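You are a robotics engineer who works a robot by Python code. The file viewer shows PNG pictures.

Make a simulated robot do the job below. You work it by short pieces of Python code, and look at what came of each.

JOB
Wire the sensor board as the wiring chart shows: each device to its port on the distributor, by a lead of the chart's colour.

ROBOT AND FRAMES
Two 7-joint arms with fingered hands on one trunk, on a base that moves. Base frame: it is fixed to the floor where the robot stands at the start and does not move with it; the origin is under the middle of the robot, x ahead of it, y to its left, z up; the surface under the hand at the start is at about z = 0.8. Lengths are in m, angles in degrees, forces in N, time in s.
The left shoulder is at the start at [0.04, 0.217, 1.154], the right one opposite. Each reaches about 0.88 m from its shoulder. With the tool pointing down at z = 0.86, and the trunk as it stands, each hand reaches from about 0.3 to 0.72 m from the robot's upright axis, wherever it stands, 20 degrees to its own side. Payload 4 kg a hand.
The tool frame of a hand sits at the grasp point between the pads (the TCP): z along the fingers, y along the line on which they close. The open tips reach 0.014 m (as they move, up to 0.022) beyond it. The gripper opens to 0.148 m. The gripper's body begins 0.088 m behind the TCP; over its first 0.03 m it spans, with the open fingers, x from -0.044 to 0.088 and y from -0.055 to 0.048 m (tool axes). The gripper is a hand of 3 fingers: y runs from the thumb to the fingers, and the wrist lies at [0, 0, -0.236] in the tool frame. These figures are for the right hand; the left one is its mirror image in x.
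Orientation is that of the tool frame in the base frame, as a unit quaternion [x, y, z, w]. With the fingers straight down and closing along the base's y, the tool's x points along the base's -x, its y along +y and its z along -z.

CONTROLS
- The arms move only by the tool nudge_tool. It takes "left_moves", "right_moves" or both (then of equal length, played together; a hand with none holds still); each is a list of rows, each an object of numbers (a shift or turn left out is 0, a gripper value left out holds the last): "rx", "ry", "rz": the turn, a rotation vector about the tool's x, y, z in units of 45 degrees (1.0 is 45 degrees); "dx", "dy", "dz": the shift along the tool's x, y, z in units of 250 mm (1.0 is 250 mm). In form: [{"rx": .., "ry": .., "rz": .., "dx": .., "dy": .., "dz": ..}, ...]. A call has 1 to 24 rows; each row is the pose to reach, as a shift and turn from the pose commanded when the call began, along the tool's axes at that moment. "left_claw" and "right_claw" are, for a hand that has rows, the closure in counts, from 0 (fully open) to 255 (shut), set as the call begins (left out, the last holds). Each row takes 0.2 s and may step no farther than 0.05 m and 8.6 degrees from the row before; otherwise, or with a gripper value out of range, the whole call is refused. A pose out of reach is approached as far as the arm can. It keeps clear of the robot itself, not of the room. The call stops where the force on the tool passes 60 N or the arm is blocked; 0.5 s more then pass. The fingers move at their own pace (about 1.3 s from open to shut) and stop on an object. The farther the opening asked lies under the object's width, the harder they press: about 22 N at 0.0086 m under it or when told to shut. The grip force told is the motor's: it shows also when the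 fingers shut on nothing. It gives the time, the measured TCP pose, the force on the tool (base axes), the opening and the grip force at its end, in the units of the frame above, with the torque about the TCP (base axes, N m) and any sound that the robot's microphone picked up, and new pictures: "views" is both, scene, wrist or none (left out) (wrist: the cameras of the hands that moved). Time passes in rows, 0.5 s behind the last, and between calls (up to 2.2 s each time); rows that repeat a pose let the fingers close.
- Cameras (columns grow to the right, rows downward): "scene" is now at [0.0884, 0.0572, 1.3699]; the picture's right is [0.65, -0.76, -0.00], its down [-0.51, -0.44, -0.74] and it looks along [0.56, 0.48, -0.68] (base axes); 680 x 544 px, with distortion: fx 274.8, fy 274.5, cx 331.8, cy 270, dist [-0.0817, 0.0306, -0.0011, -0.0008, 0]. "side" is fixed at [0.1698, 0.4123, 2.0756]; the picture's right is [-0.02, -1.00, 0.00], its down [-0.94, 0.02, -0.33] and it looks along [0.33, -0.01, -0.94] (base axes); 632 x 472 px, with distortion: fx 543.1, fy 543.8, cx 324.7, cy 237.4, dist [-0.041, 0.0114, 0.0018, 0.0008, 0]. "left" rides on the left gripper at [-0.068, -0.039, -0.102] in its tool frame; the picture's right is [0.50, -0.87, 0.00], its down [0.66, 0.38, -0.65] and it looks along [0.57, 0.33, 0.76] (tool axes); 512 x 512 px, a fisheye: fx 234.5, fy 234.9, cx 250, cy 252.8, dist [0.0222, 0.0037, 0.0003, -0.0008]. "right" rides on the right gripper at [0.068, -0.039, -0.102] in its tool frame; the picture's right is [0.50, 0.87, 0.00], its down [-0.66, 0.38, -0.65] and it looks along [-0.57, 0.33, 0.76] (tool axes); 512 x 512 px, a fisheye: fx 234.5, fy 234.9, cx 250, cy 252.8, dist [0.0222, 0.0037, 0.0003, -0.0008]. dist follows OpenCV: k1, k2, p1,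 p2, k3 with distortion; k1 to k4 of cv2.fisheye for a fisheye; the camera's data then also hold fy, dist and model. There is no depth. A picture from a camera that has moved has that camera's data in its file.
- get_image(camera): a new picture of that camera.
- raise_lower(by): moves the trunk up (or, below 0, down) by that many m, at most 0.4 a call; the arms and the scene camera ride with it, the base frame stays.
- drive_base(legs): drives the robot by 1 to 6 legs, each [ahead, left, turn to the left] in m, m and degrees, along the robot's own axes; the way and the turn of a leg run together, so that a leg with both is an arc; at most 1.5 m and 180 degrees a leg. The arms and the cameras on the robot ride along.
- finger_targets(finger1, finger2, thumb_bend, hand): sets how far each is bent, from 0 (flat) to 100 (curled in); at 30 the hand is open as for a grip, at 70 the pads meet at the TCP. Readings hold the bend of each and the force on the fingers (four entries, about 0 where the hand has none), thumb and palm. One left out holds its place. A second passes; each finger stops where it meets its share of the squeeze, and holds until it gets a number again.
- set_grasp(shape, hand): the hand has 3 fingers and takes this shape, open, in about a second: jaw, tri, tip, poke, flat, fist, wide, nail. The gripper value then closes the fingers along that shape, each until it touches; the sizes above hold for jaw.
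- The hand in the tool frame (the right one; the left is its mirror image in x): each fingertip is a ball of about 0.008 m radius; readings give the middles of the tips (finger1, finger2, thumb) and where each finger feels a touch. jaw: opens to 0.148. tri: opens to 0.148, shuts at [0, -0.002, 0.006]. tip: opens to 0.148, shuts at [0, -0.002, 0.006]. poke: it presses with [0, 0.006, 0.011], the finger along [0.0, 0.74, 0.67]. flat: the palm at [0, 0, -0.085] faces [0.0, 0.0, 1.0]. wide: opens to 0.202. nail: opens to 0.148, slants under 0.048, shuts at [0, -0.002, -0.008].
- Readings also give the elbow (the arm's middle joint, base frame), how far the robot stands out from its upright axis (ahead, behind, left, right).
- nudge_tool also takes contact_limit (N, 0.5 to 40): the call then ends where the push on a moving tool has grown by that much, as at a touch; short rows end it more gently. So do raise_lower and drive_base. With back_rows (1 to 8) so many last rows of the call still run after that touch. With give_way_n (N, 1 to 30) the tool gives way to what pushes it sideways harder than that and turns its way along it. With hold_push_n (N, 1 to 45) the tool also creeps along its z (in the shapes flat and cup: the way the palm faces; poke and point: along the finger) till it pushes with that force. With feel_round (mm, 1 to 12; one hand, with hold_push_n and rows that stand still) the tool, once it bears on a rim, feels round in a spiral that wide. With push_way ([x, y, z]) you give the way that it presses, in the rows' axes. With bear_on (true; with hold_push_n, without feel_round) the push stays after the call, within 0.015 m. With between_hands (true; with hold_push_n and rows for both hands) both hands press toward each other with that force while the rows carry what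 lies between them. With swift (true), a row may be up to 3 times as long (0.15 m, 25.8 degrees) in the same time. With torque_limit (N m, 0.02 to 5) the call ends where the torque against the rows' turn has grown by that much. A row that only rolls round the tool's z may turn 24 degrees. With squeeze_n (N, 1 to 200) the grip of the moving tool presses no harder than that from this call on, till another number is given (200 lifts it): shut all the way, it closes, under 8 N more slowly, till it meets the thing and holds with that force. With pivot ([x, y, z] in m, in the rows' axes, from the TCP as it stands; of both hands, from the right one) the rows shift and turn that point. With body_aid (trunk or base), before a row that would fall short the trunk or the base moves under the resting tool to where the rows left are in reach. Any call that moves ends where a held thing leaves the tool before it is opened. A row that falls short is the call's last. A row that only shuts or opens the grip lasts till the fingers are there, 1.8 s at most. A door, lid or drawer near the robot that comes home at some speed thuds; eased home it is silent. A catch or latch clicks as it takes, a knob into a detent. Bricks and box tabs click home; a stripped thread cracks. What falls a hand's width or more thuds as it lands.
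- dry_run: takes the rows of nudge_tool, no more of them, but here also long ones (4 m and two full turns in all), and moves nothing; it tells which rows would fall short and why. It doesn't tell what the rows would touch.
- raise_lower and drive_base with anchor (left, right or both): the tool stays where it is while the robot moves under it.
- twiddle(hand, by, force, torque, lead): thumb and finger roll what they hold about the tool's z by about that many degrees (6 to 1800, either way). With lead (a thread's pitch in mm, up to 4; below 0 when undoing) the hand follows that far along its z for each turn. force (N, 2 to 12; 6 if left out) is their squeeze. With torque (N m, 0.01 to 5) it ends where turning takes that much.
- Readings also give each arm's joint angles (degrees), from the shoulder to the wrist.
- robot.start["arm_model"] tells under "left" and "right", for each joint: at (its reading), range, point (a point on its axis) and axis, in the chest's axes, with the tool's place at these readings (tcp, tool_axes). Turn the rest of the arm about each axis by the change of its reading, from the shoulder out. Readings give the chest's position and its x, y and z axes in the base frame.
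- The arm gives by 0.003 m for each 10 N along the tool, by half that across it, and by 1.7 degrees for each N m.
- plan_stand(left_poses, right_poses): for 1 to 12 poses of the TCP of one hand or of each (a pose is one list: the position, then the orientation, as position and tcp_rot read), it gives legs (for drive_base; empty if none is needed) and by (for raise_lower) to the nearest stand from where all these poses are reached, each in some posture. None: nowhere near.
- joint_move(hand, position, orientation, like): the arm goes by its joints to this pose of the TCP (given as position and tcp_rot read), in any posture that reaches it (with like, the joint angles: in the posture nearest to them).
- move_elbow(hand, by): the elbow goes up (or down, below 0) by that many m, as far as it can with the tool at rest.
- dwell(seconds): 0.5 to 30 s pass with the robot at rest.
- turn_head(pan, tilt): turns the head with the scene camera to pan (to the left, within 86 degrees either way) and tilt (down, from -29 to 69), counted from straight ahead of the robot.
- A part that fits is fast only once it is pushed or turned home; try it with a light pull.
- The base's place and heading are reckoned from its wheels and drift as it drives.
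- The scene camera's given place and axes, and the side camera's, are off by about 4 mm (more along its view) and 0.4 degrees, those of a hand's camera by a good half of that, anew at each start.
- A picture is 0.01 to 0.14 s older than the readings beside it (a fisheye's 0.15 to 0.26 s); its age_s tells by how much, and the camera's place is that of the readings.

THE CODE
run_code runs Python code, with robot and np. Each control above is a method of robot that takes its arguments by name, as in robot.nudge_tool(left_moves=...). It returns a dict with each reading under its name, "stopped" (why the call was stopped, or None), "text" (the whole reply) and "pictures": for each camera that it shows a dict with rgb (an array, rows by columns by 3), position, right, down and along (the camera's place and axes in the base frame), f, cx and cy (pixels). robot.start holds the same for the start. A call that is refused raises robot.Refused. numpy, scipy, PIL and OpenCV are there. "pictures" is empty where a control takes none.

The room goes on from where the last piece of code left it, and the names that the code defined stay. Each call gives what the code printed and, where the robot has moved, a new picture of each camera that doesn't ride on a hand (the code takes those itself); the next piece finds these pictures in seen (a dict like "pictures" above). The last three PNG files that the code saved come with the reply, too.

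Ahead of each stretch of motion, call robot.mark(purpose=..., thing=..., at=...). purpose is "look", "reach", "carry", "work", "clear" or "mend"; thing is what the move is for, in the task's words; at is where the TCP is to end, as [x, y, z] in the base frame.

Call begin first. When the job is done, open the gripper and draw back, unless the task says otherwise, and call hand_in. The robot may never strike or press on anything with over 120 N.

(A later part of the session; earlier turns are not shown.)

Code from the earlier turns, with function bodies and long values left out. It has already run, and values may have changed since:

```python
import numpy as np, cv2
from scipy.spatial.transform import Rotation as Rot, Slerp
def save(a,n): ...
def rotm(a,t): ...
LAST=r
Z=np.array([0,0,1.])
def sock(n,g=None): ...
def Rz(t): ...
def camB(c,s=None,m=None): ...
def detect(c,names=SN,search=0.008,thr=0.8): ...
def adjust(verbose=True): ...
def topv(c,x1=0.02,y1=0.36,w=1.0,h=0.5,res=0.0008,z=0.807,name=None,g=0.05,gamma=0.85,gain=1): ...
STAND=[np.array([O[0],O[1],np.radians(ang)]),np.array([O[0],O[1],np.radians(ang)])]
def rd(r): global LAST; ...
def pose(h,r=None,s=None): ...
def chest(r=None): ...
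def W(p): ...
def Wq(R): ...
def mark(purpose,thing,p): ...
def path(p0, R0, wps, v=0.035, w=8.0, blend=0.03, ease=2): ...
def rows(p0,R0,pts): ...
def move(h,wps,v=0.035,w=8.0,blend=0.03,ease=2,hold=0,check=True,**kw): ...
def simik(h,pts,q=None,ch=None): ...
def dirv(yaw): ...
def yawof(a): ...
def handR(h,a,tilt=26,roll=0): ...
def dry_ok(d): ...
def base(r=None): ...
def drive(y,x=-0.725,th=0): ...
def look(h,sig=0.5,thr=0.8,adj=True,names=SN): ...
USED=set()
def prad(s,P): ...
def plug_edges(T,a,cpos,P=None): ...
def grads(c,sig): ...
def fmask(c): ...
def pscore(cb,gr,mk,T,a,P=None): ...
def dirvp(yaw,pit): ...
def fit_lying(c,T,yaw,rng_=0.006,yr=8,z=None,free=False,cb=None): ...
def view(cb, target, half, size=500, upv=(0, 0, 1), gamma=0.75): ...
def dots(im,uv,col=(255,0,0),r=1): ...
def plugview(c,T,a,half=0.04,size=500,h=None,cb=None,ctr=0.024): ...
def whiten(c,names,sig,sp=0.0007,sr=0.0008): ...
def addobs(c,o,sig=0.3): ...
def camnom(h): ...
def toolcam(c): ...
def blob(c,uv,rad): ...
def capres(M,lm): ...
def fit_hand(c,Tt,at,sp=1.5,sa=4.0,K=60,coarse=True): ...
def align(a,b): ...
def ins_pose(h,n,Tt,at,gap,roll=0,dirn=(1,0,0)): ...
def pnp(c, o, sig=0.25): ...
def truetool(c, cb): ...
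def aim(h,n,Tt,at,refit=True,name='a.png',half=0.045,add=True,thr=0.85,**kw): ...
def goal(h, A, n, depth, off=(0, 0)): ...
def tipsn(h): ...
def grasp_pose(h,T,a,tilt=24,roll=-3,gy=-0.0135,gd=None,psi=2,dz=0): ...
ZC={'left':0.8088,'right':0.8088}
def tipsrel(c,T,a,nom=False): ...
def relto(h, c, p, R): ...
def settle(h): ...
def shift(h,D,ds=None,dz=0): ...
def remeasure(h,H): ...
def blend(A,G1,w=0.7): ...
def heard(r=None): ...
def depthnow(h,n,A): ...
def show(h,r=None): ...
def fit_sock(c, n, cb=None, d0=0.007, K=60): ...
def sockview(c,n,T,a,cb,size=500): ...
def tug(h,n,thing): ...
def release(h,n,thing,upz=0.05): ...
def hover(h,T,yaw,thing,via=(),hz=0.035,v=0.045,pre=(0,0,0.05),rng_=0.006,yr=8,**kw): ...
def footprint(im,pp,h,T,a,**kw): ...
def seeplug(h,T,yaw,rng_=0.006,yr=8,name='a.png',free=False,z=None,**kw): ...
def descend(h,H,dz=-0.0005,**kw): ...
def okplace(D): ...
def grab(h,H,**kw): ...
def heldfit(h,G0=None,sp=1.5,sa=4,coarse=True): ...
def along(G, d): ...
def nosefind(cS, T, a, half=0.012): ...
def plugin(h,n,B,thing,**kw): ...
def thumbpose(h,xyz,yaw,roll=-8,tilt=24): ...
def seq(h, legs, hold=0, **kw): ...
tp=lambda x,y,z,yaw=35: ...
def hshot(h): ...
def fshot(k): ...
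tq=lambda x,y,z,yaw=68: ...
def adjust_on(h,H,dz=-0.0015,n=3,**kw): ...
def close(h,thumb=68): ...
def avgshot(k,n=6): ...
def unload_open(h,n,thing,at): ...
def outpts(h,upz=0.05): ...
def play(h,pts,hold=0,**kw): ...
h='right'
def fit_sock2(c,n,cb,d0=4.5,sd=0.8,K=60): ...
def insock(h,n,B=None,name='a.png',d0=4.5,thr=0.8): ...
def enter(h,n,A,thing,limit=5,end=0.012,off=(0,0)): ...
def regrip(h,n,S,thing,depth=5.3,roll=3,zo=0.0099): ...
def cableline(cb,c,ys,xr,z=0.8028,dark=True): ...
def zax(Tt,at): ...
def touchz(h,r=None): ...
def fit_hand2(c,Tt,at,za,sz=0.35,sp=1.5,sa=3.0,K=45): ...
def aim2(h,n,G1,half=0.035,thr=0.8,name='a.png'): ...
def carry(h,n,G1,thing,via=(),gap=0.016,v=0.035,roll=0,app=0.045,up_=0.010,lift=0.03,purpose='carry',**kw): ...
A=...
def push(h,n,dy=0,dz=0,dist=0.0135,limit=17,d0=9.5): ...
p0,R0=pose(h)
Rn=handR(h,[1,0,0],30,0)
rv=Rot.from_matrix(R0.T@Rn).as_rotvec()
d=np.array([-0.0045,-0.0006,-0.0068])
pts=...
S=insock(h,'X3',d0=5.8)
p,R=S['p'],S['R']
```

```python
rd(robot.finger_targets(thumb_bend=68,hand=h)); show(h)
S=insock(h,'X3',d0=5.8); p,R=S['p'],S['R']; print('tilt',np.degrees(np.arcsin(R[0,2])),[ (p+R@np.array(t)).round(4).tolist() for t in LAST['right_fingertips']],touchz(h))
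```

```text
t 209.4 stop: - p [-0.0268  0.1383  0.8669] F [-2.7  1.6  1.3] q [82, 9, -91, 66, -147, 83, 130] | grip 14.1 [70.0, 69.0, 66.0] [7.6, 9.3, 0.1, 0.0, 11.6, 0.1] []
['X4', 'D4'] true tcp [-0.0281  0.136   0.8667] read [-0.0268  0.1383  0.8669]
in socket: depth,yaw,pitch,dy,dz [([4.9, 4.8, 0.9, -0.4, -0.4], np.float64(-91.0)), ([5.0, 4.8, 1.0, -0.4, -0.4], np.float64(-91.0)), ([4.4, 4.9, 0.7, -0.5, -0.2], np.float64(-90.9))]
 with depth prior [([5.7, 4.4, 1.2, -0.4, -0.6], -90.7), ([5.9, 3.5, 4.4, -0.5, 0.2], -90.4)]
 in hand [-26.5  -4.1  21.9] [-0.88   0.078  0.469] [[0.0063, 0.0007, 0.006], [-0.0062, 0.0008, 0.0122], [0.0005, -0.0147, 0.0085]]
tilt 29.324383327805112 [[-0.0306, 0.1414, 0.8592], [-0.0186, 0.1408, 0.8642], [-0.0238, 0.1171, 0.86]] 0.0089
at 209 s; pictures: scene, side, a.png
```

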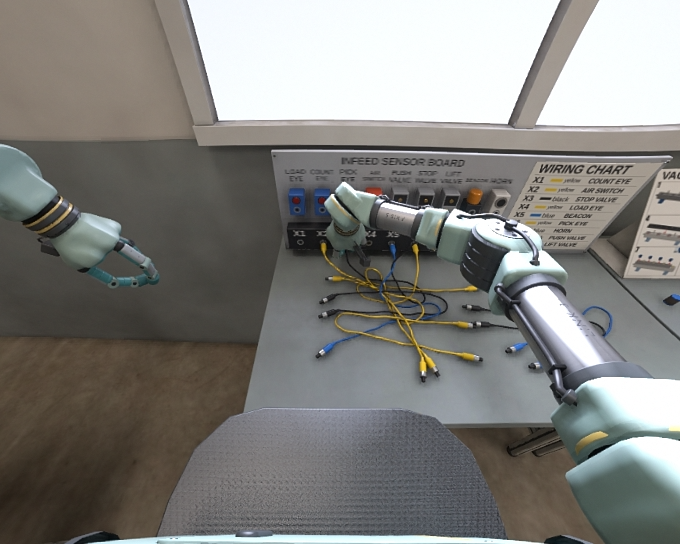

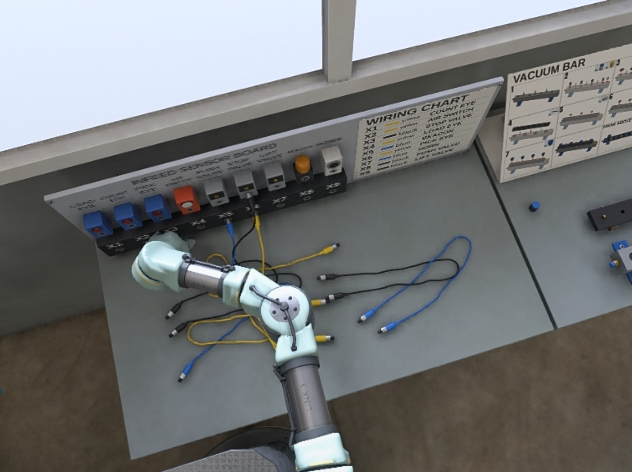

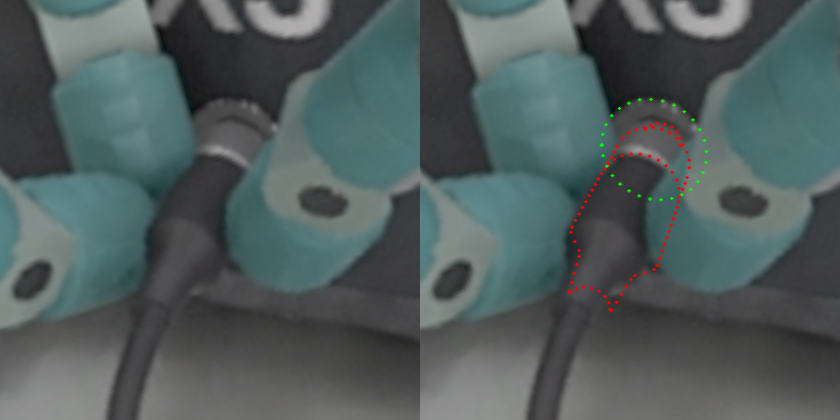

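```python
def push(h,n,dy=0,dz=0,dist=0.0135,limit=17,d0=9.5,dtilt=0,dyaw=0,pre=0):
    p0,R0=pose(h); cg=np.array([0,-0.004,0.009]); pts=[]
    for i,d in enumerate([0.0003*(k+1) for k in range(pre)]+list(np.arange(0.0015,dist+1e-4,0.0015))):
        f=min(1,(i+1)/max(2,pre+1)); R=Rz(np.radians(dyaw*f))@rotm(np.array([0,-1.,0]),np.radians(dtilt*f))@R0
        pts.append((p0+R0@cg-R@cg+np.array([d,dy*f,dz*f]),R))
    print('tilt to',np.degrees(np.arcsin(R[0,2])))
    rd(robot.nudge_tool(**{h+'_moves':rows(p0,R0,pts)},contact_limit=limit)); show(h); sn=bool(heard())
    S=insock(h,n,d0=d0 if sn else 5.5); S['snap']=sn; return S
S=push(h,'X3',dy=0.0026,dz=0.0006,dtilt=2.5,dyaw=-1.5,pre=2,limit=17); print(S['snap'],touchz(h))
```

```text
tilt to 31.839739639280907
t 212.3 stop: stopped in row 11 (right hand): the force on the tool changed by as much as p [-0.0239  0.1378  0.8673] F [-7.3  0.1  3. ] q [83, 9, -94, 66, -147, 82, 134] | grip 20.9 [69.0, 70.0, 66.0] [11.8, 10.2, 0.1, 0.0, 19.7, 0.0] []
['X4', 'D4'] true tcp [-0.0251  0.1386  0.867 ] read [-0.0239  0.1378  0.8673]
in socket: depth,yaw,pitch,dy,dz [([4.6, 3.0, 1.9, -0.4, -0.1], np.float64(-83.4)), ([4.6, 3.0, 1.8, -0.4, -0.1], np.float64(-83.4)), ([4.5, 3.1, 1.8, -0.4, -0.1], np.float64(-83.4))]
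 with depth prior [([5.4, 2.8, 2.1, -0.4, -0.4], -83.2), ([5.5, 2.7, 2.1, -0.3, -0.4], -83.1)]
 in hand [-23.1  -5.9  21.2] [-0.87   0.078  0.486] [[0.008, 0.0016, 0.0064], [-0.0065, 0.0014, 0.0139], [0.0013, -0.0139, 0.0083]]
False 0.009533333333333333
at 212 s; pictures: scene, side, a.png
```

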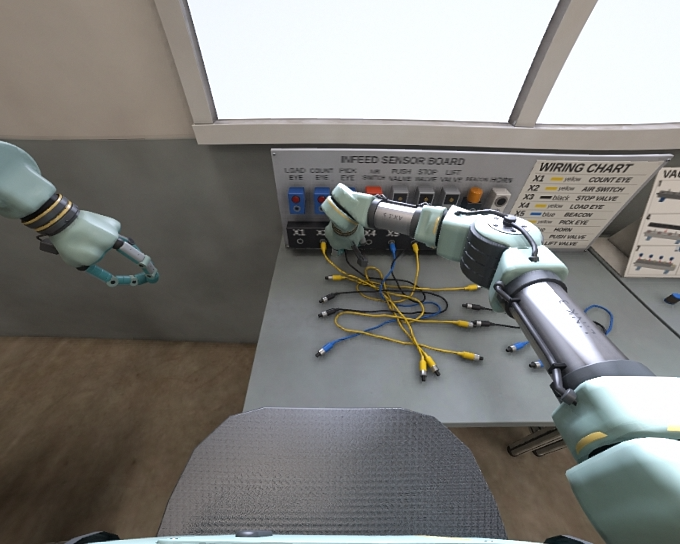

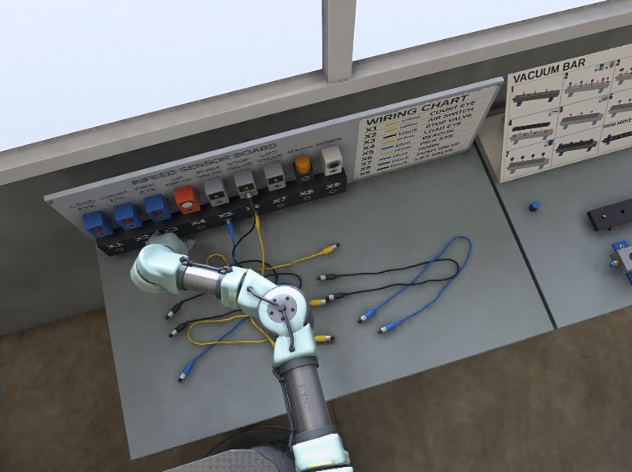

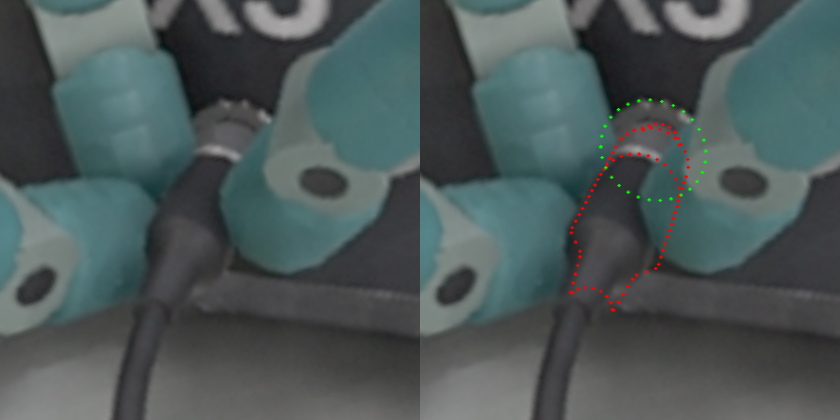

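```python
S=push(h,'X3',dy=0.001,dz=0.0018,dist=0.0105,pre=1,limit=17); print(S['snap'],touchz(h),LAST['right_fingertips'],LAST['right_torque'])
```

```text
tilt to 31.46112226515283
t 214.5 stop: - p [-0.0185  0.1383  0.8711] F [-18.7  -4.1   8.2] q [84, 8, -94, 64, -146, 81, 133] | grip 16.2 [67.0, 71.0, 68.0] [4.9, 10.3, 0.0, 0.0, 16.6, 0.0] ['heard: snap']
['X4', 'D4'] true tcp [-0.0191  0.1387  0.8695] read [-0.0185  0.1383  0.8711]
in socket: depth,yaw,pitch,dy,dz [([9.5, -0.3, 6.6, 0.1, -0.2], np.float64(-78.3)), ([9.4, -0.3, 6.7, 0.1, -0.2], np.float64(-78.3)), ([7.4, 1.3, 1.7, -0.3, -0.3], np.float64(-75.5))]
 with depth prior [([9.5, -0.3, 6.6, 0.1, -0.2], -78.3), ([9.5, -0.1, 6.7, 0.2, -0.2], -78.3)]
 in hand [-20.6  -5.9  21.5] [-0.907  0.026  0.421] [[0.0077, 0.0027, 0.008], [-0.0278, 0.0145, -0.0045], [0.0013, -0.0146, 0.0122]]
True 0.005233333333333334 [[0.0092, 0.0072, 0.0075], [-0.005, 0.0055, 0.0058], [-0.0005, -0.0179, 0.0104]] [-0.19, -0.07, -0.07]
at 215 s; pictures: scene, side, a.png
```

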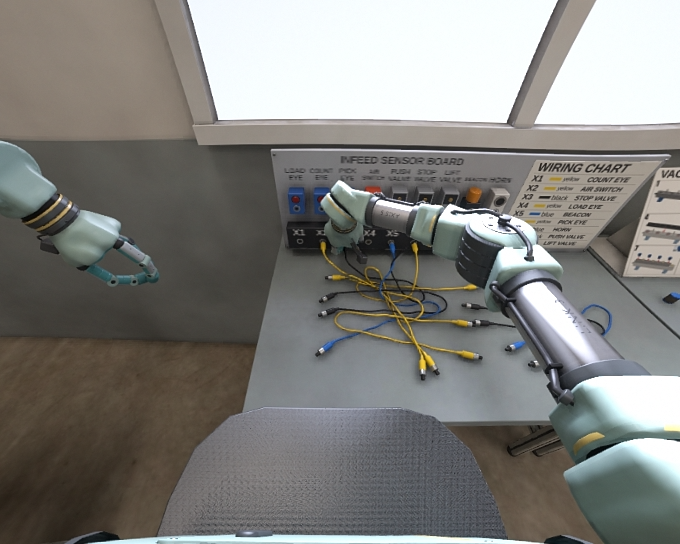

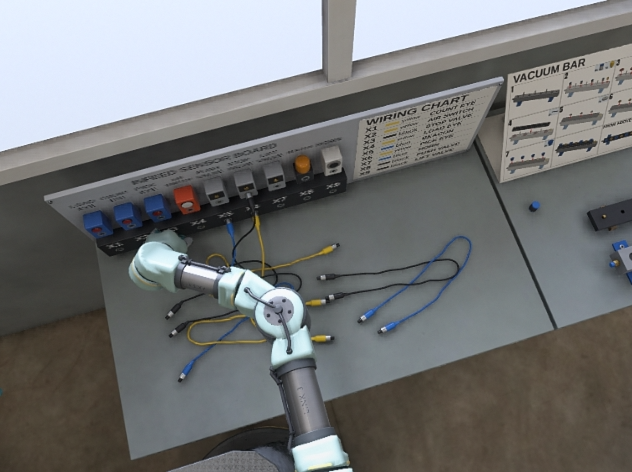

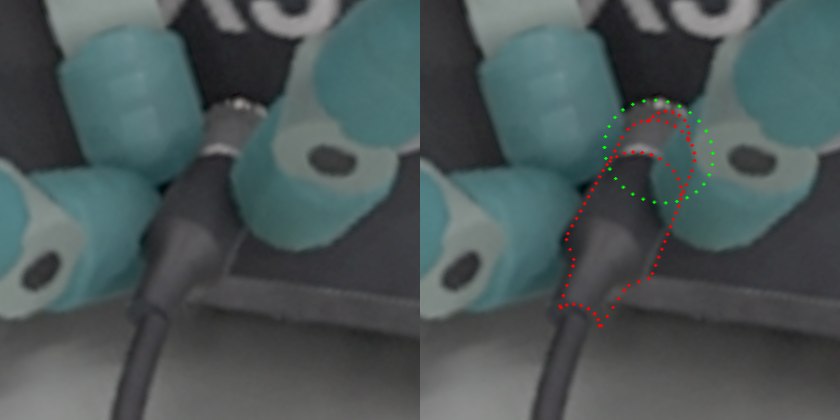

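```python
def unload_open(h,n,thing,at):
    p0,R0=pose(h); F=np.array(LAST[h+'_force'])@Rz(STAND[-1][2]); mark('clear',thing,at)
    back=0.0004*max(-F[0],0)
    if back>0.002: rd(robot.nudge_tool(**{h+'_moves':rows(p0,R0,[(p0+[-back,0,0]+R0[:,1]*0.001,R0)])})); show(h)
    rd(robot.finger_targets(finger1=70,finger2=70,thumb_bend=55,hand=h)); show(h); USED.add(n)
cS=avgshot('scene',4); cD=avgshot('side',4); topv(cS,0.03,0.34,0.72,0.5,0.0007,name='b.png')
a1=topv(cS,-0.26,0.04,0.16,0.16,0.00032,g=0.02); a2=topv(cD,-0.26,0.04,0.16,0.16,0.00032,g=0.02); save(np.hstack([a1,a2]),'a.png')
def dry(h,wps,v=0.3):
    p0,R0=pose(h); pts=[]; p,R=p0,R0
    for q,Q in wps:
        rv=Rot.from_matrix(R.T@Q).as_rotvec(); n=max(1,int(np.ceil(np.degrees(np.linalg.norm(rv))/30)),int(np.ceil(np.linalg.norm(q-p)/0.12)))
        pts+=[(p+(q-p)*f,R@Rot.from_rotvec(f*rv).as_matrix()) for f in np.arange(1,n+1)/n]; p,R=q,Q
    d=robot.dry_run(**{h+'_moves':rows(p0,R0,pts)}); print(len(pts),d['text'][:600]); return d
pg,R=grasp_pose(h,np.array([-0.375,-0.03,0.807]),dirv(180))
dry(h,[(np.array([-0.08,0.14,0.93]),handR(h,dirv(0),24)),(np.array([-0.22,0.05,0.93]),handR(h,dirv(90),24)),(pg+[0,0,0.06],R),(pg,R)]);
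```

```text
8 every row is in reach
right fingertips at the last pose, as now bent (base frame): [[0.349, 0.51, 0.8], [0.338, 0.509, 0.808], [0.334, 0.532, 0.802]]
at 215 s; pictures: scene, side, b.png, a.png
```

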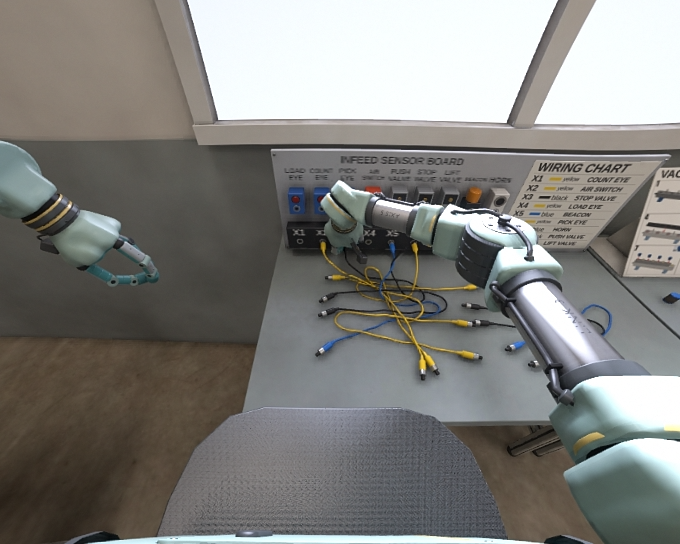

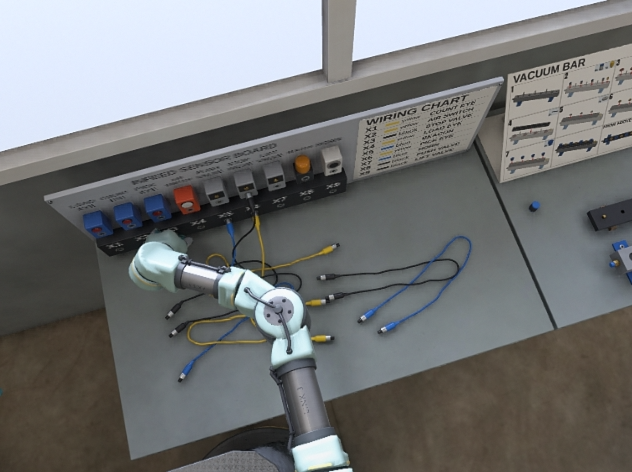

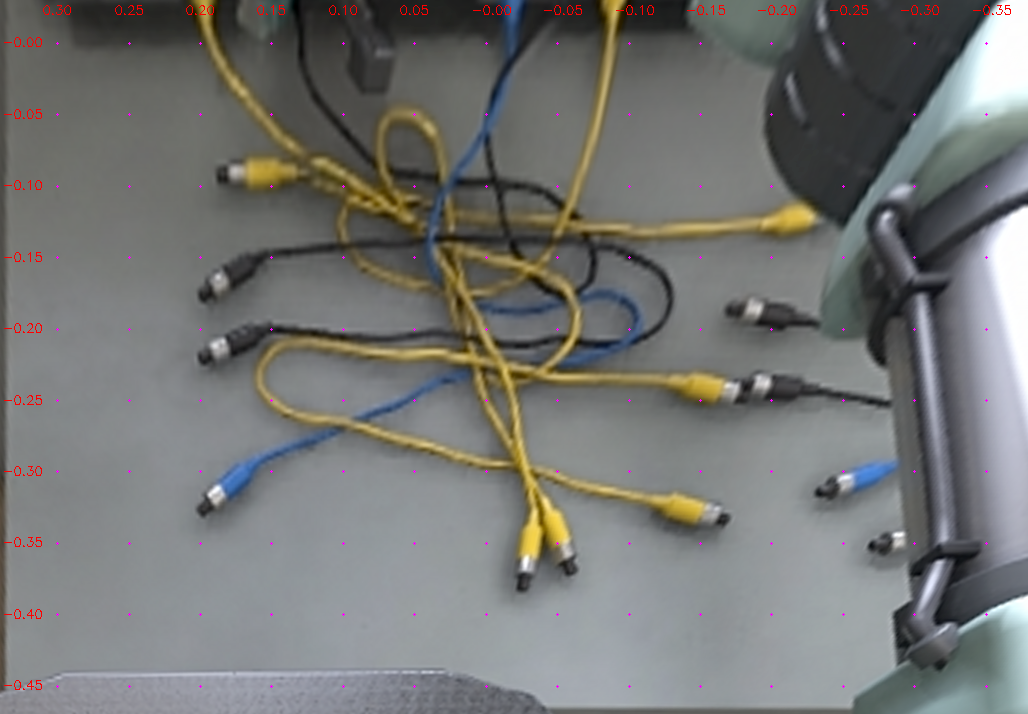

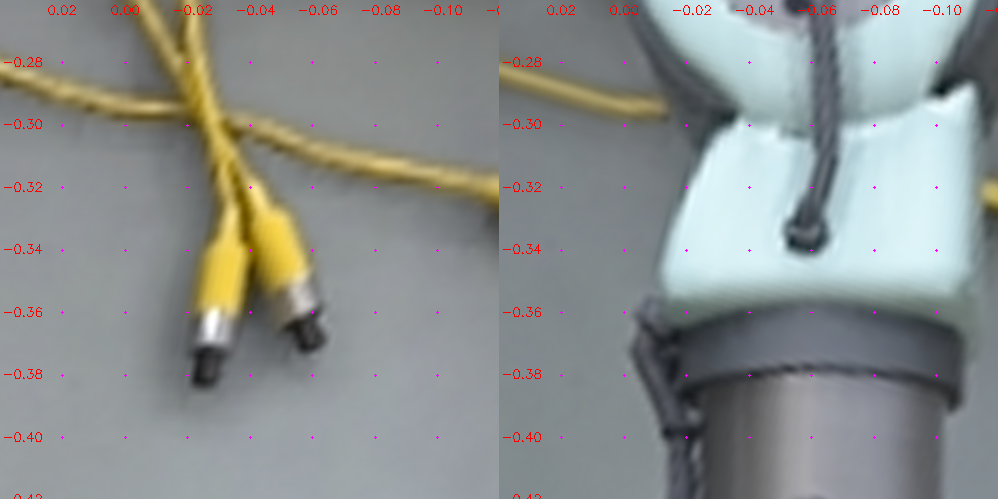

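```python
def unload_open(h,n,thing,at,thumb=55):
    p0,R0=pose(h); F=np.array(LAST[h+'_force'])@Rz(STAND[-1][2]); mark('clear',thing,at)
    back=0.0004*max(-F[0],0)
    if back>0.002: rd(robot.nudge_tool(**{h+'_moves':rows(p0,R0,[(p0+[-back,0,0]+R0[:,1]*0.001,R0)])})); show(h)
    rd(robot.finger_targets(finger1=70,finger2=70,thumb_bend=thumb,hand=h)); show(h); USED.add(n)
unload_open(h,'X3','black lead in X3',np.array([-0.06,0.14,0.92]),48)
pts=outpts(h); R=handR(h,dirv(192),24); ph=np.array([-0.366,-0.062,0.862])
pts+=path(*pts[-1],[(np.array([-0.13,0.125,0.945]),handR(h,dirv(35),24)),(np.array([-0.26,0.04,0.94]),handR(h,dirv(115),24)),(ph+[0.005,0.01,0.04],handR(h,dirv(180),24)),(ph,R)],v=0.045,blend=0.04,ease=2)
mark('reach','yellow lead for X4',ph-[0,0,0.045]); print(len(pts))
play(h,pts,hold=1)
c=hshot(h); print(LAST['right_fingertips'])
TL,aL,s1=fit_lying(c,[-0.383,-0.025,0.807],168,0.006,10); TR,aR,s2=fit_lying(c,[-0.371,-0.061,0.807],207,0.006,10); print(TL,yawof(aL),s1,TR,yawof(aR),s2)
im=topv(c,-0.24,0.03,0.16,0.16,0.00027,g=0.02,z=0.805); im2,_=view(camB(c),np.array([-0.305,-0.03,0.806]),0.04,im.shape[0],gamma=0.9); save(np.hstack([im,im2[:im.shape[0]]]),'a.png'); save(c['rgb'],'c.png')
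```

```text
t 215.4 stop: - p [-0.0195  0.14    0.8694] F [-5.5 -2.7  2.5] q [83, 8, -94, 66, -147, 81, 134] | grip 16.2 [69.0, 70.0, 66.0] [7.5, 10.5, 0.0, 0.0, 13.7, 0.1] []
t 216.8 stop: - p [-0.019   0.1418  0.8679] F [-4.6  0.5  0.9] q [83, 8, -94, 66, -147, 81, 134] | grip 0.8 [68.0, 70.0, 46.0] [0.1, 1.1, 0.0, 0.0, 0.0, 0.0] []
31
t 220.6 stop: - p [-0.2101  0.0719  0.9412] F [ 0.3 -0.1  0. ] q [91, 39, -89, 102, -104, 80, 46] | grip 0.1 [70.0, 70.0, 48.0] [0.1, 0.0, 0.0, 0.1, 0.0, 0.1] []
t 224.6 stop: - p [-0.3671 -0.0627  0.8608] F [-0.9 -0.3  0.2] q [97, 42, -113, 112, -104, 102, -68] | grip 0.1 [70.0, 70.0, 48.0] [0.1, 0.0, 0.0, 0.1, 0.1, 0.1] []
[[0.006, 0.0039, 0.0058], [-0.0065, 0.0045, 0.0061], [-0.0007, -0.0487, 0.0061]]
[-0.3841 -0.0238  0.807 ] 170.41413798297233 3.3226063600490225 [-0.3731 -0.0588  0.807 ] -158.26323315609073 3.257949367650278
at 225 s; pictures: scene, side, a.png, c.png
```

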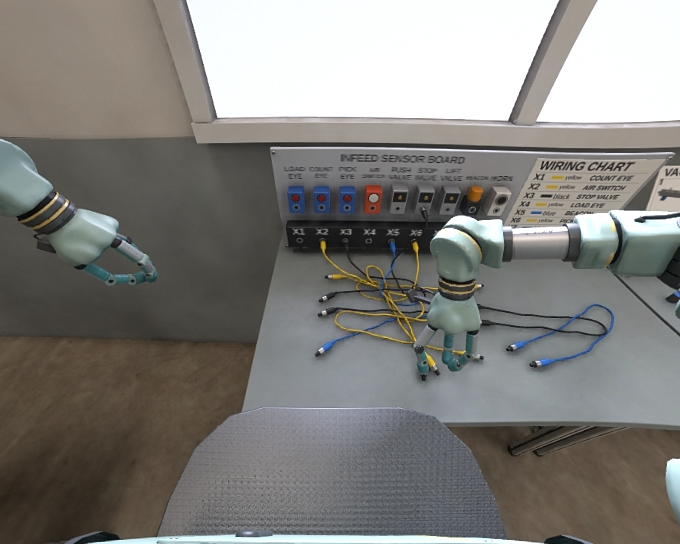

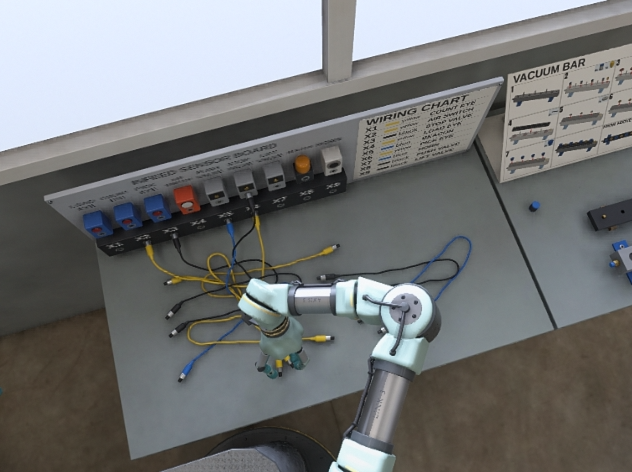

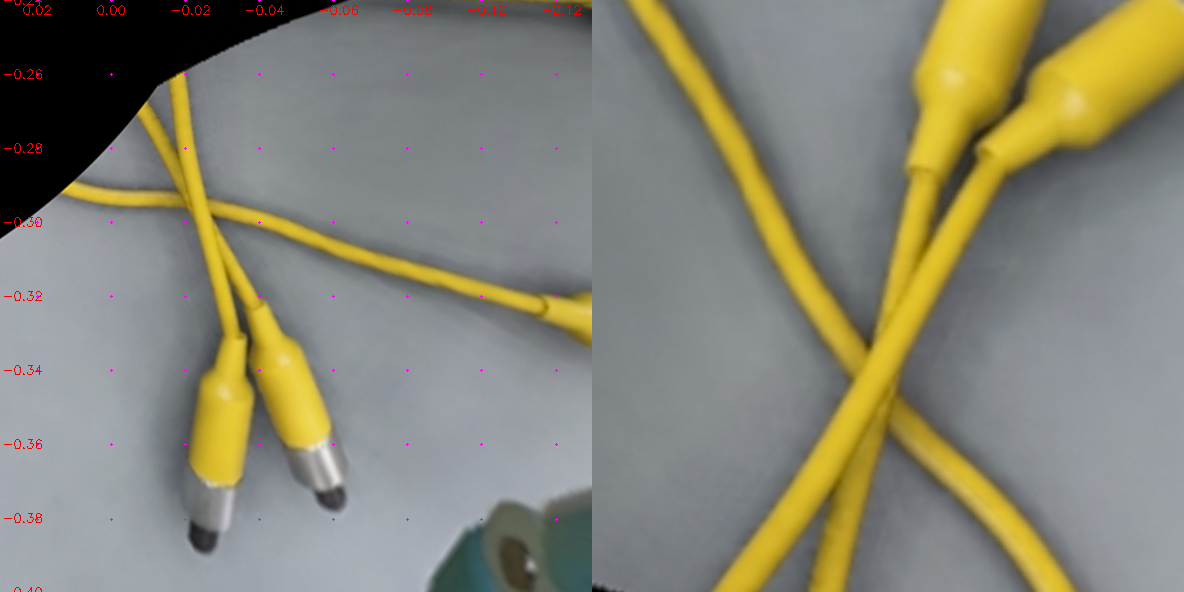

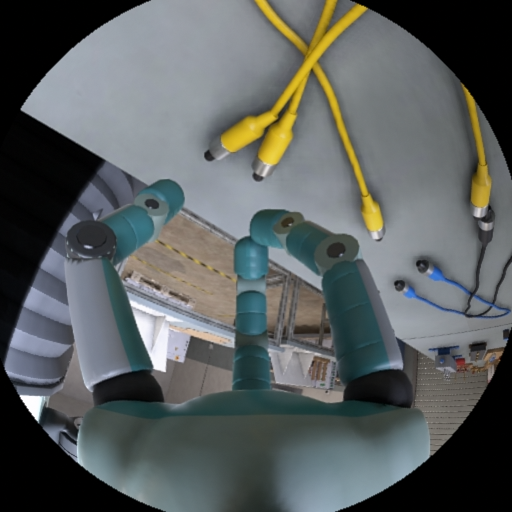

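```python
tf=np.array([0.0068,0.0041,0.006]); lL=np.cross(Z,aL); P0=TL-aL*0.018+lL*0.0148; P0[2]=ZC[h]; print(P0)
dcorr=pose(h)[0]-toolcam(c)[0]; dcorr[2]*=0.5
def fpose(P,yaw,tilt): R=handR(h,dirv(yaw),tilt); return (np.array(P)+dcorr-R@tf,R)
p0,R0=pose(h); q0=fpose(P0+[0,0,0.028],172,15)
pts=path(p0,R0,[q0],v=0.02,ease=1)+[fpose(P0+[0,0,z],172,14) for z in (0.016,0.009,0.0055)]
pts+=[fpose(P0+d,y,t) for d,y,t in [((0.0005,0.004,0.0052),171,14),((0.001,0.012,0.005),168,14),((0.002,0.022,0.004),163,15),((0.003,0.033,0.003),157,17),((0.004,0.043,0.002),152,21),((0.005,0.049,0.002),149,24),((0.005,0.051,0.002),148,24)]]
play(h,pts,hold=1)
H=seeplug(h,np.array([-0.368,0.033,0.807]),140,0.012,24)
```

```text
[-0.3688 -0.0414  0.8088]
t 228.1 stop: - p [-0.3647  0.0139  0.8207] F [-0.2 -0.5  0.1] q [81, 44, -99, 113, -104, 88, -19] | grip 0.0 [70.0, 70.0, 48.0] [0.0, 0.0, 0.0, 0.0, 0.1, 0.1] []
plug [-0.354   0.0248  0.8069] yaw 112.9 pitch 0.0 s 3.23 []
at 228 s; pictures: scene, side, a.png
```

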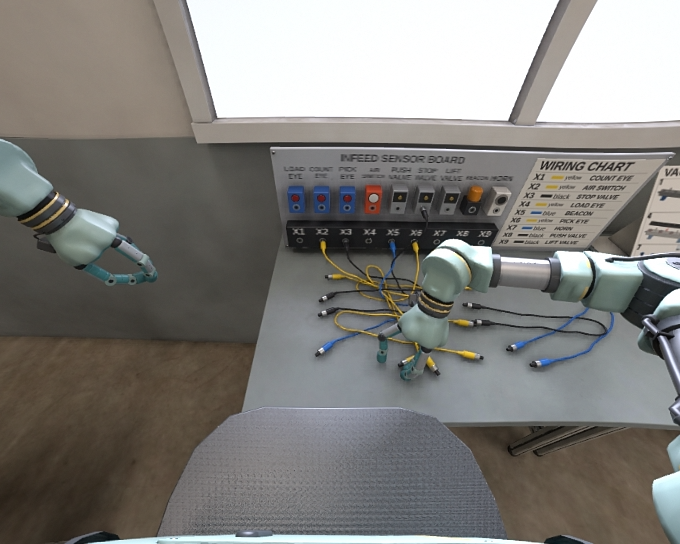

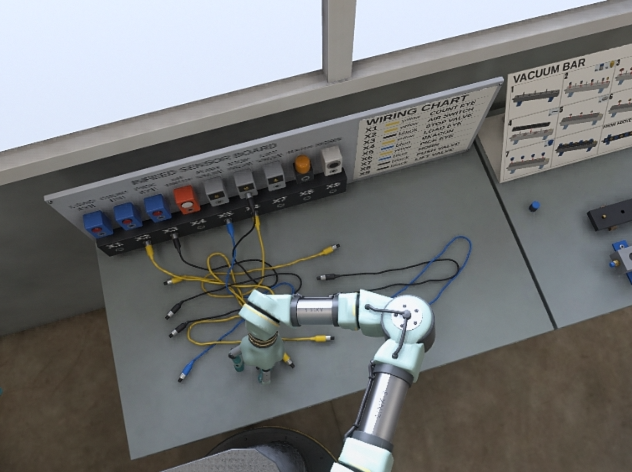

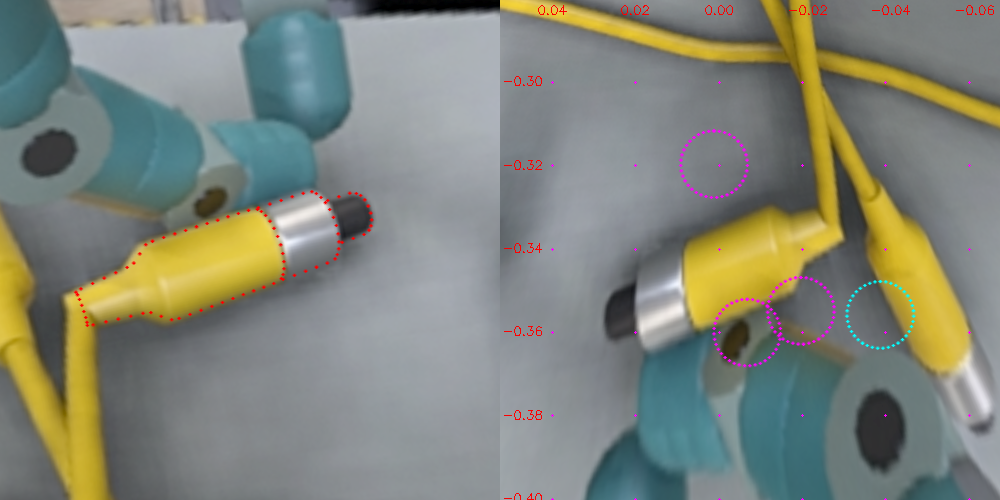

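```python
kw=dict(psi=10,gy=-0.0148,gd=0.0345)
pg,R=grasp_pose(h,H['T'],H['a'],**kw); pg,R=relto(h,H['c'],pg,R); p0,R0=pose(h); l=np.cross(Z,H['a']); print(pg,p0)
F0=p0+R0@tf; F1=pg+R@tf; pts=[]
for f,g,b,z in [(0.0,0.12,0.003,0.0025),(0.1,0.29,0.005,0.0025),(0.3,0.46,0.005,0.0025),(0.55,0.63,0.004,0.0025),(0.8,0.8,0.003,0.002),(0.97,0.95,0.001,0.001),(1,1,0,-0.0012)]:
    Rg=handR(h,dirv(148+(yawof(H['a'])-10-148)*g),24); Ff=F0+(F1-F0)*f+l*b; Ff[2]=F1[2]+z; pts.append((Ff-Rg@tf,Rg))
play(h,pts,hold=1); D=remeasure(h,H); save(D['im'],'a.png')
t=tipsrel(D['c'],D['T'],D['a'],True)
if 35<t[0][0]<42 and t[1][1]>12.5 and t[0][2]<3.3 and abs(yawof(D['a'])-yawof(H['a']))<6 and LAST['right_finger forces'][0]<7:
    G1=close(h); save(np.hstack([D['im'],G1['im']]),'a.png')
```

```text
[-0.3553 -0.0139  0.8175] [-0.3647  0.0139  0.8207]
t 230.4 stop: - p [-0.3548 -0.0152  0.8156] F [-0.6  2.   2.3] q [72, 58, -90, 123, -112, 74, 28] | grip 1.7 [70.0, 69.0, 48.0] [2.9, 0.0, 0.0, 0.0, 0.0, 0.0] []
plug [-0.3544  0.0284  0.8076] yaw 112.8 s 3.10, axial vs hover 3.5 tips s,l,u [[39.7, 22.8, 0.6], [25.9, 20.7, 6.8], [39.6, -18.1, 3.7]]
t 232.2 stop: - p [-0.3541 -0.0142  0.8193] F [ 1.3 -0.4  5.3] q [72, 58, -90, 123, -112, 74, 28] | grip 13.9 [69.0, 69.0, 67.0] [6.3, 6.4, 0.0, 0.0, 15.4, 0.1] []
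held [-30.8  -3.1  24.9] [-0.924  0.072  0.376] s 2.61 nose [-0.3601  0.0231  0.8077] yaw 107.1 pitch 1.8 tips [[41.3, 11.3, 1.8], [28.4, 11.5, 7.6], [36.2, -15.2, 3.2]] [[0.0071, 0.0, 0.0065], [-0.0067, 0.0015, 0.014], [0.0022, -0.0166, 0.0123]]
width 0.0116 mean touch z 0.0109 tcp z 0.8179
at 232 s; pictures: scene, side, a.png
```

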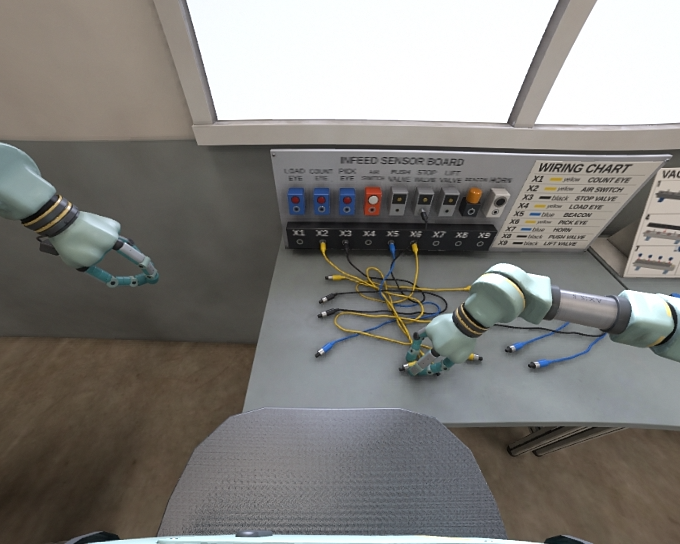

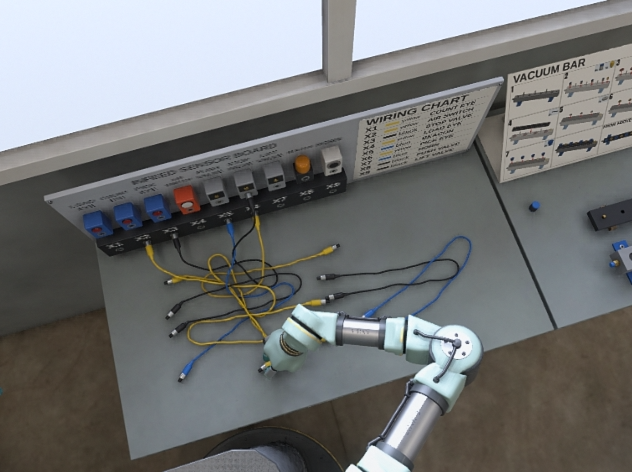

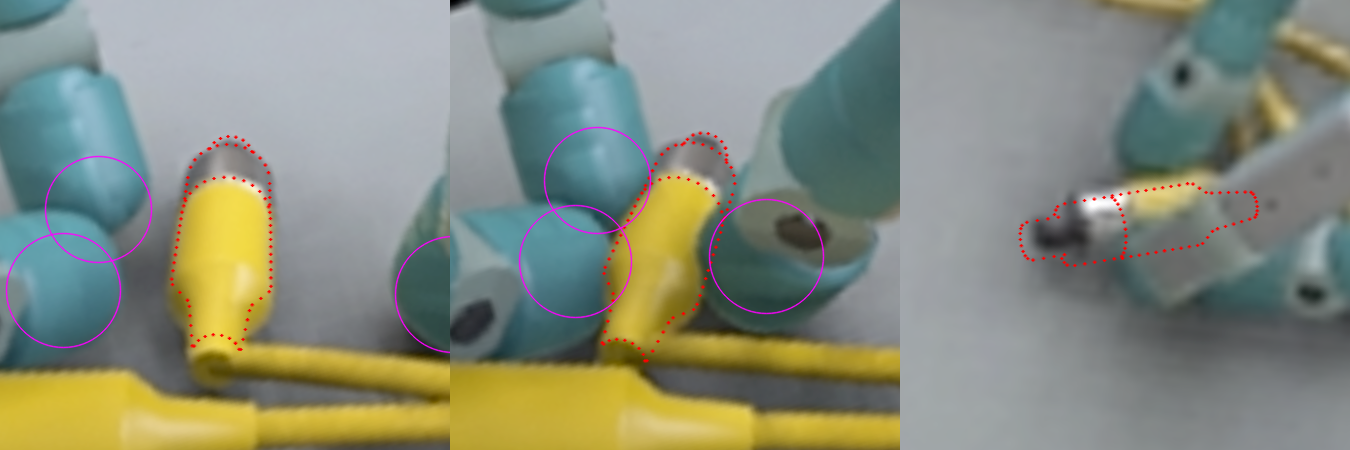

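```python
print(LAST['right_fingertips'],LAST['right_touch'],LAST['right_torque'],LAST['right_force'])
p,R=toolcam(G1['c']); print([(p+R@np.array(t)).round(4).tolist() for t in LAST['right_fingertips']+LAST['right_touch']],np.round(R,3))
print(D['c']['r']['right_fingertips'])
c=hshot(h); save(np.hstack([cv2.resize(c['rgb'][130:380,100:400],None,fx=2.4,fy=2.4,interpolation=cv2.INTER_CUBIC),cv2.resize(A['c']['rgb'][130:380,100:400],None,fx=2.4,fy=2.4,interpolation=cv2.INTER_CUBIC)]),'a.png')
```

```text
[[0.0074, 0.0052, 0.0073], [-0.0067, 0.0063, 0.0068], [0.0005, -0.0208, 0.0088]] [[0.0071, 0.0, 0.0065], [-0.0067, 0.0015, 0.014], [0.0022, -0.0166, 0.0123]] [0.08, -0.11, -0.01] [0.3, -1.0, 6.9]
[[-0.3587, -0.0197, 0.8082], [-0.3627, -0.0076, 0.8144], [-0.3349, -0.0071, 0.8098], [-0.3536, -0.0186, 0.8091], [-0.3586, -0.0036, 0.8078], [-0.339, -0.0082, 0.8059]] [[ 0.208 -0.974 -0.086]
 [-0.89  -0.225  0.396]
 [-0.405 -0.005 -0.914]]
[[0.0067, 0.0036, 0.005], [-0.0082, 0.003, 0.0062], [-0.0007, -0.0487, 0.0061]]
at 232 s; pictures: a.png
```

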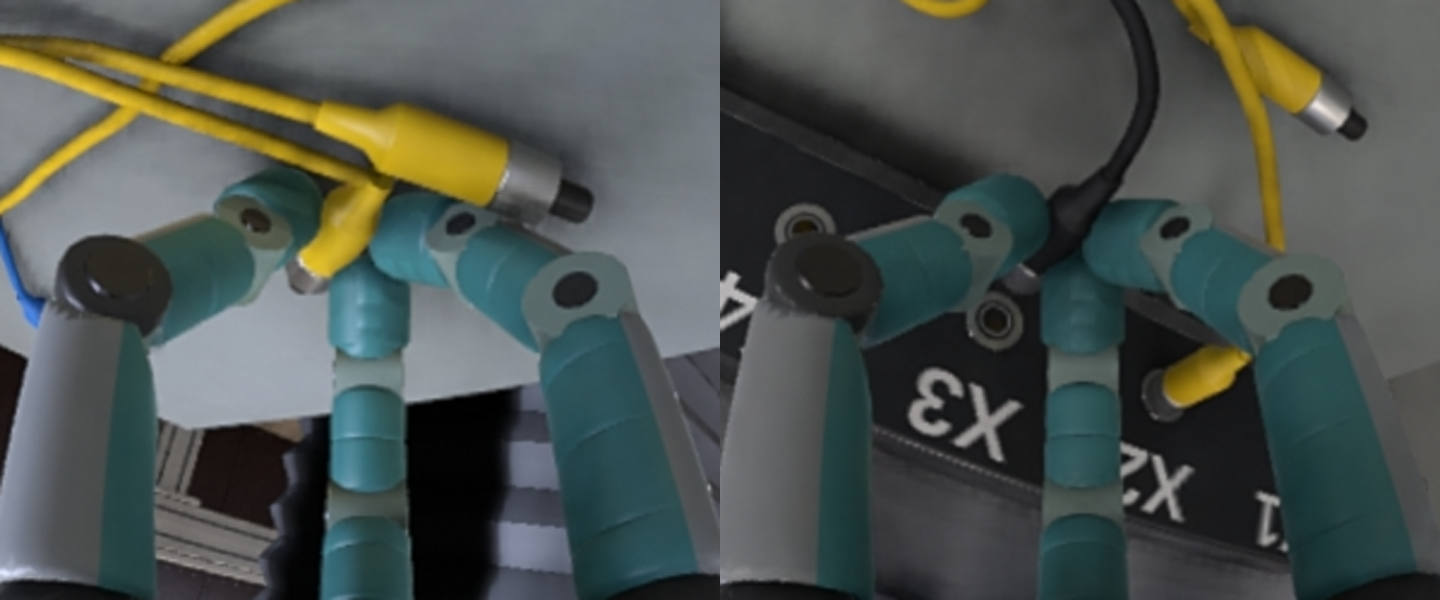

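```python
p0,R0=pose(h); mark('carry','yellow lead to X4',np.array([-0.054,0.069,0.871]))
play(h,[(p0+[0,0,z],R0) for z in (0.0015,0.003,0.005,0.007)],hold=1)
G1=heldfit(h,G1); G1['tz']=touchz(h); print(G1['tz'],LAST['right_fingertips']); save(G1['im'],'a.png')
```

```text
t 233.6 stop: - p [-0.3553 -0.0131  0.8223] F [-0.4  0.  -0.4] q [72, 58, -90, 123, -112, 75, 28] | grip 12.8 [70.0, 70.0, 66.0] [6.2, 6.9, 0.1, 0.0, 12.4, 0.1] []
held [-31.7  -6.2  26.4] [-0.913  0.098  0.396] s 2.74 nose [-0.3571  0.0266  0.8113] yaw 108.6 pitch 0.4 tips [[42.5, 12.2, 3.9], [28.8, 11.6, 9.6], [37.1, -13.2, 2.4]] [[0.0066, -0.0035, 0.0059], [-0.0078, -0.0017, 0.0141], [0.0003, -0.0182, 0.0101]]
0.010033333333333333 [[0.0067, 0.0018, 0.0054], [-0.0081, 0.0025, 0.0057], [0.0001, -0.023, 0.01]]
at 234 s; pictures: scene, side, a.png
```

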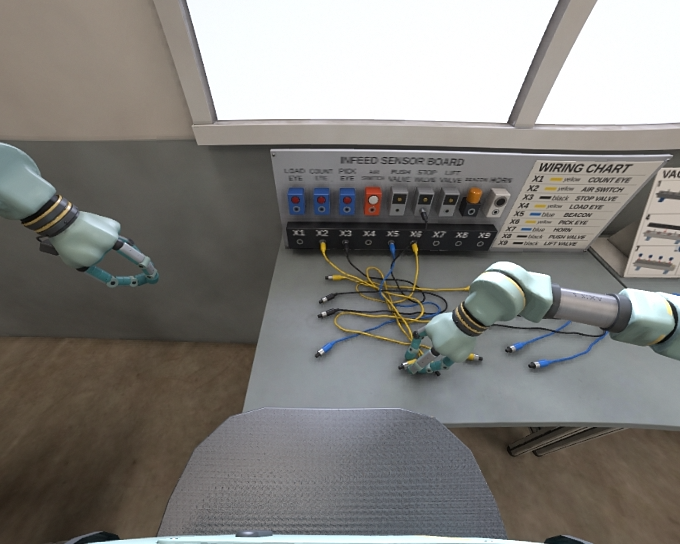

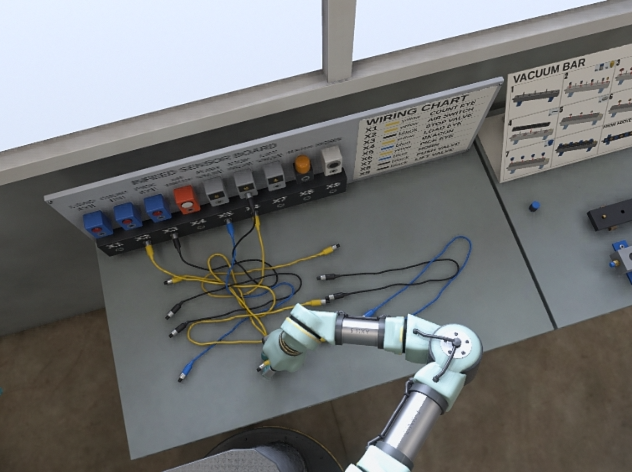

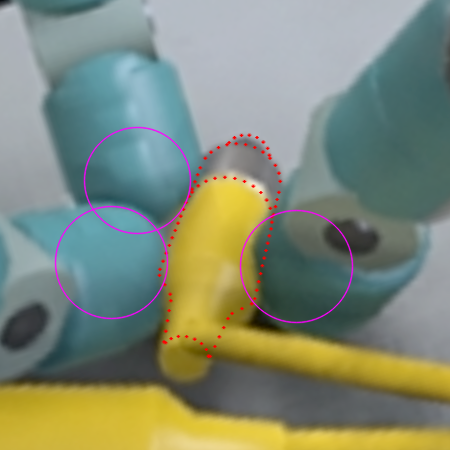

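```python
rd(robot.finger_targets(thumb_bend=69,hand=h)); show(h)
G1=heldfit(h,G1); G1['tz']=touchz(h); print(G1['tz'],LAST['right_fingertips']); save(G1['im'],'a.png')
```

```text
t 234.6 stop: - p [-0.3552 -0.0133  0.8224] F [ 0.2 -0.3 -0.5] q [72, 58, -90, 123, -112, 75, 28] | grip 16.5 [65.0, 67.0, 69.0] [8.9, 8.5, 0.0, 0.0, 16.7, 0.1] []
held [-32.8  -9.   25.1] [-0.926  0.008  0.377] s 1.69 nose [-0.3545  0.0276  0.813 ] yaw 103.4 pitch 1.7 tips [[44.7, 22.8, -0.9], [31.1, 20.1, 5.5], [37.1, -1.9, 5.7]] [[0.0076, 0.0084, 0.0083], [-0.0063, 0.0065, 0.0133], [0.0009, -0.0068, 0.0079]]
0.009833333333333335 [[0.0091, 0.0135, 0.009], [-0.0059, 0.0109, 0.0082], [-0.0006, -0.0112, 0.0058]]
at 235 s; pictures: scene, side, a.png
```

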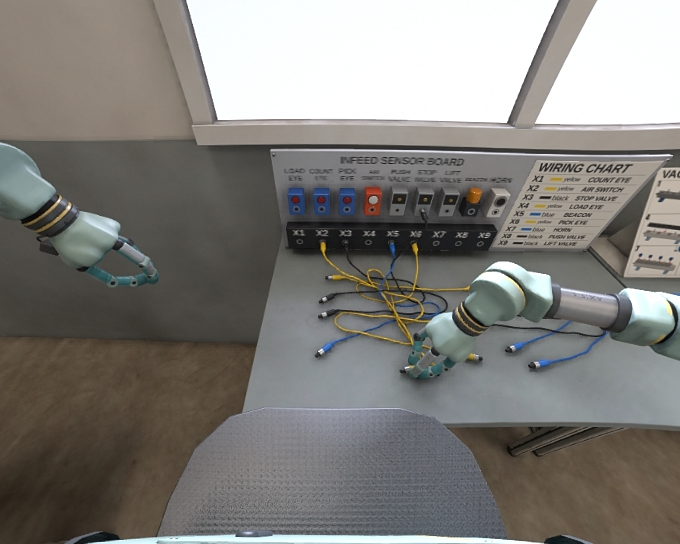

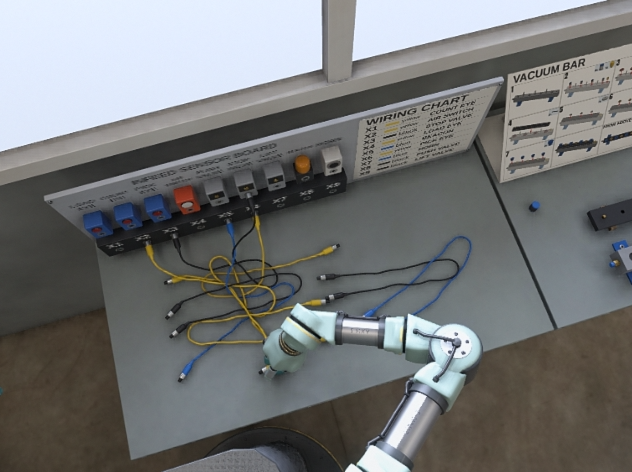

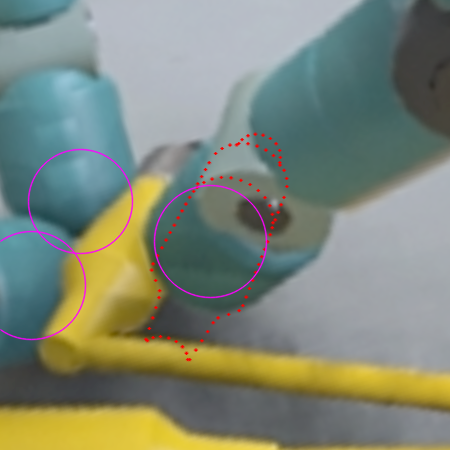

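```python
def guess_held(h,r=None):
    r=r or LAST; f=np.array(r[h+'_fingertips']); sx=1 if h=='right' else -1
    rear,front=(f[0],f[1]) if f[0][0]*sx>f[1][0]*sx else (f[1],f[0])
    y0=0.5*(0.5*(rear[1]+front[1])+f[2][1])-0.0002; ay=np.clip((front[1]+0.001-rear[1])/0.015,-0.2,0.2)*0.6
    at=np.array([-0.92*sx,ay,0.39]); at/=np.linalg.norm(at); za=0.0116+1.1*(touchz(h,r)-0.0095)
    return np.array([0,y0,za])+at*0.0335,at,za
def heldfit2(h,size=450):
    c=hshot(h); T0,a0,za=guess_held(h); Tt,at,s=fit_hand2(c,T0,a0,za,sp=2.0,sa=4,K=50); p,R=toolcam(c); T=p+R@Tt; a=R@at
    print('held',np.round(Tt*1000,1),np.round(at,3),'za %.1f s %.2f'%(zax(Tt,at)*1000,s),'yaw %.1f pitch %.1f'%(yawof(a),np.degrees(np.arcsin(a[2]))),'tips',tipsrel(c,T,a),'tz %.4f'%touchz(h))
    return dict(c=c,T=T,a=a,Tt=Tt,at=at,tz=touchz(h),im=plugview(c,T,a,0.035,size,h))
G1=heldfit2(h,600); save(G1['im'],'a.png')
```

```text
held [-29.3   1.1  24.2] [-0.922 -0.04   0.386] za 12.0 s 2.38 yaw 100.6 pitch 1.2 tips [[41.8, 10.7, -0.7], [28.2, 8.7, 5.8], [33.1, -13.7, 5.9]] tz 0.0098
at 235 s; pictures: a.png
```

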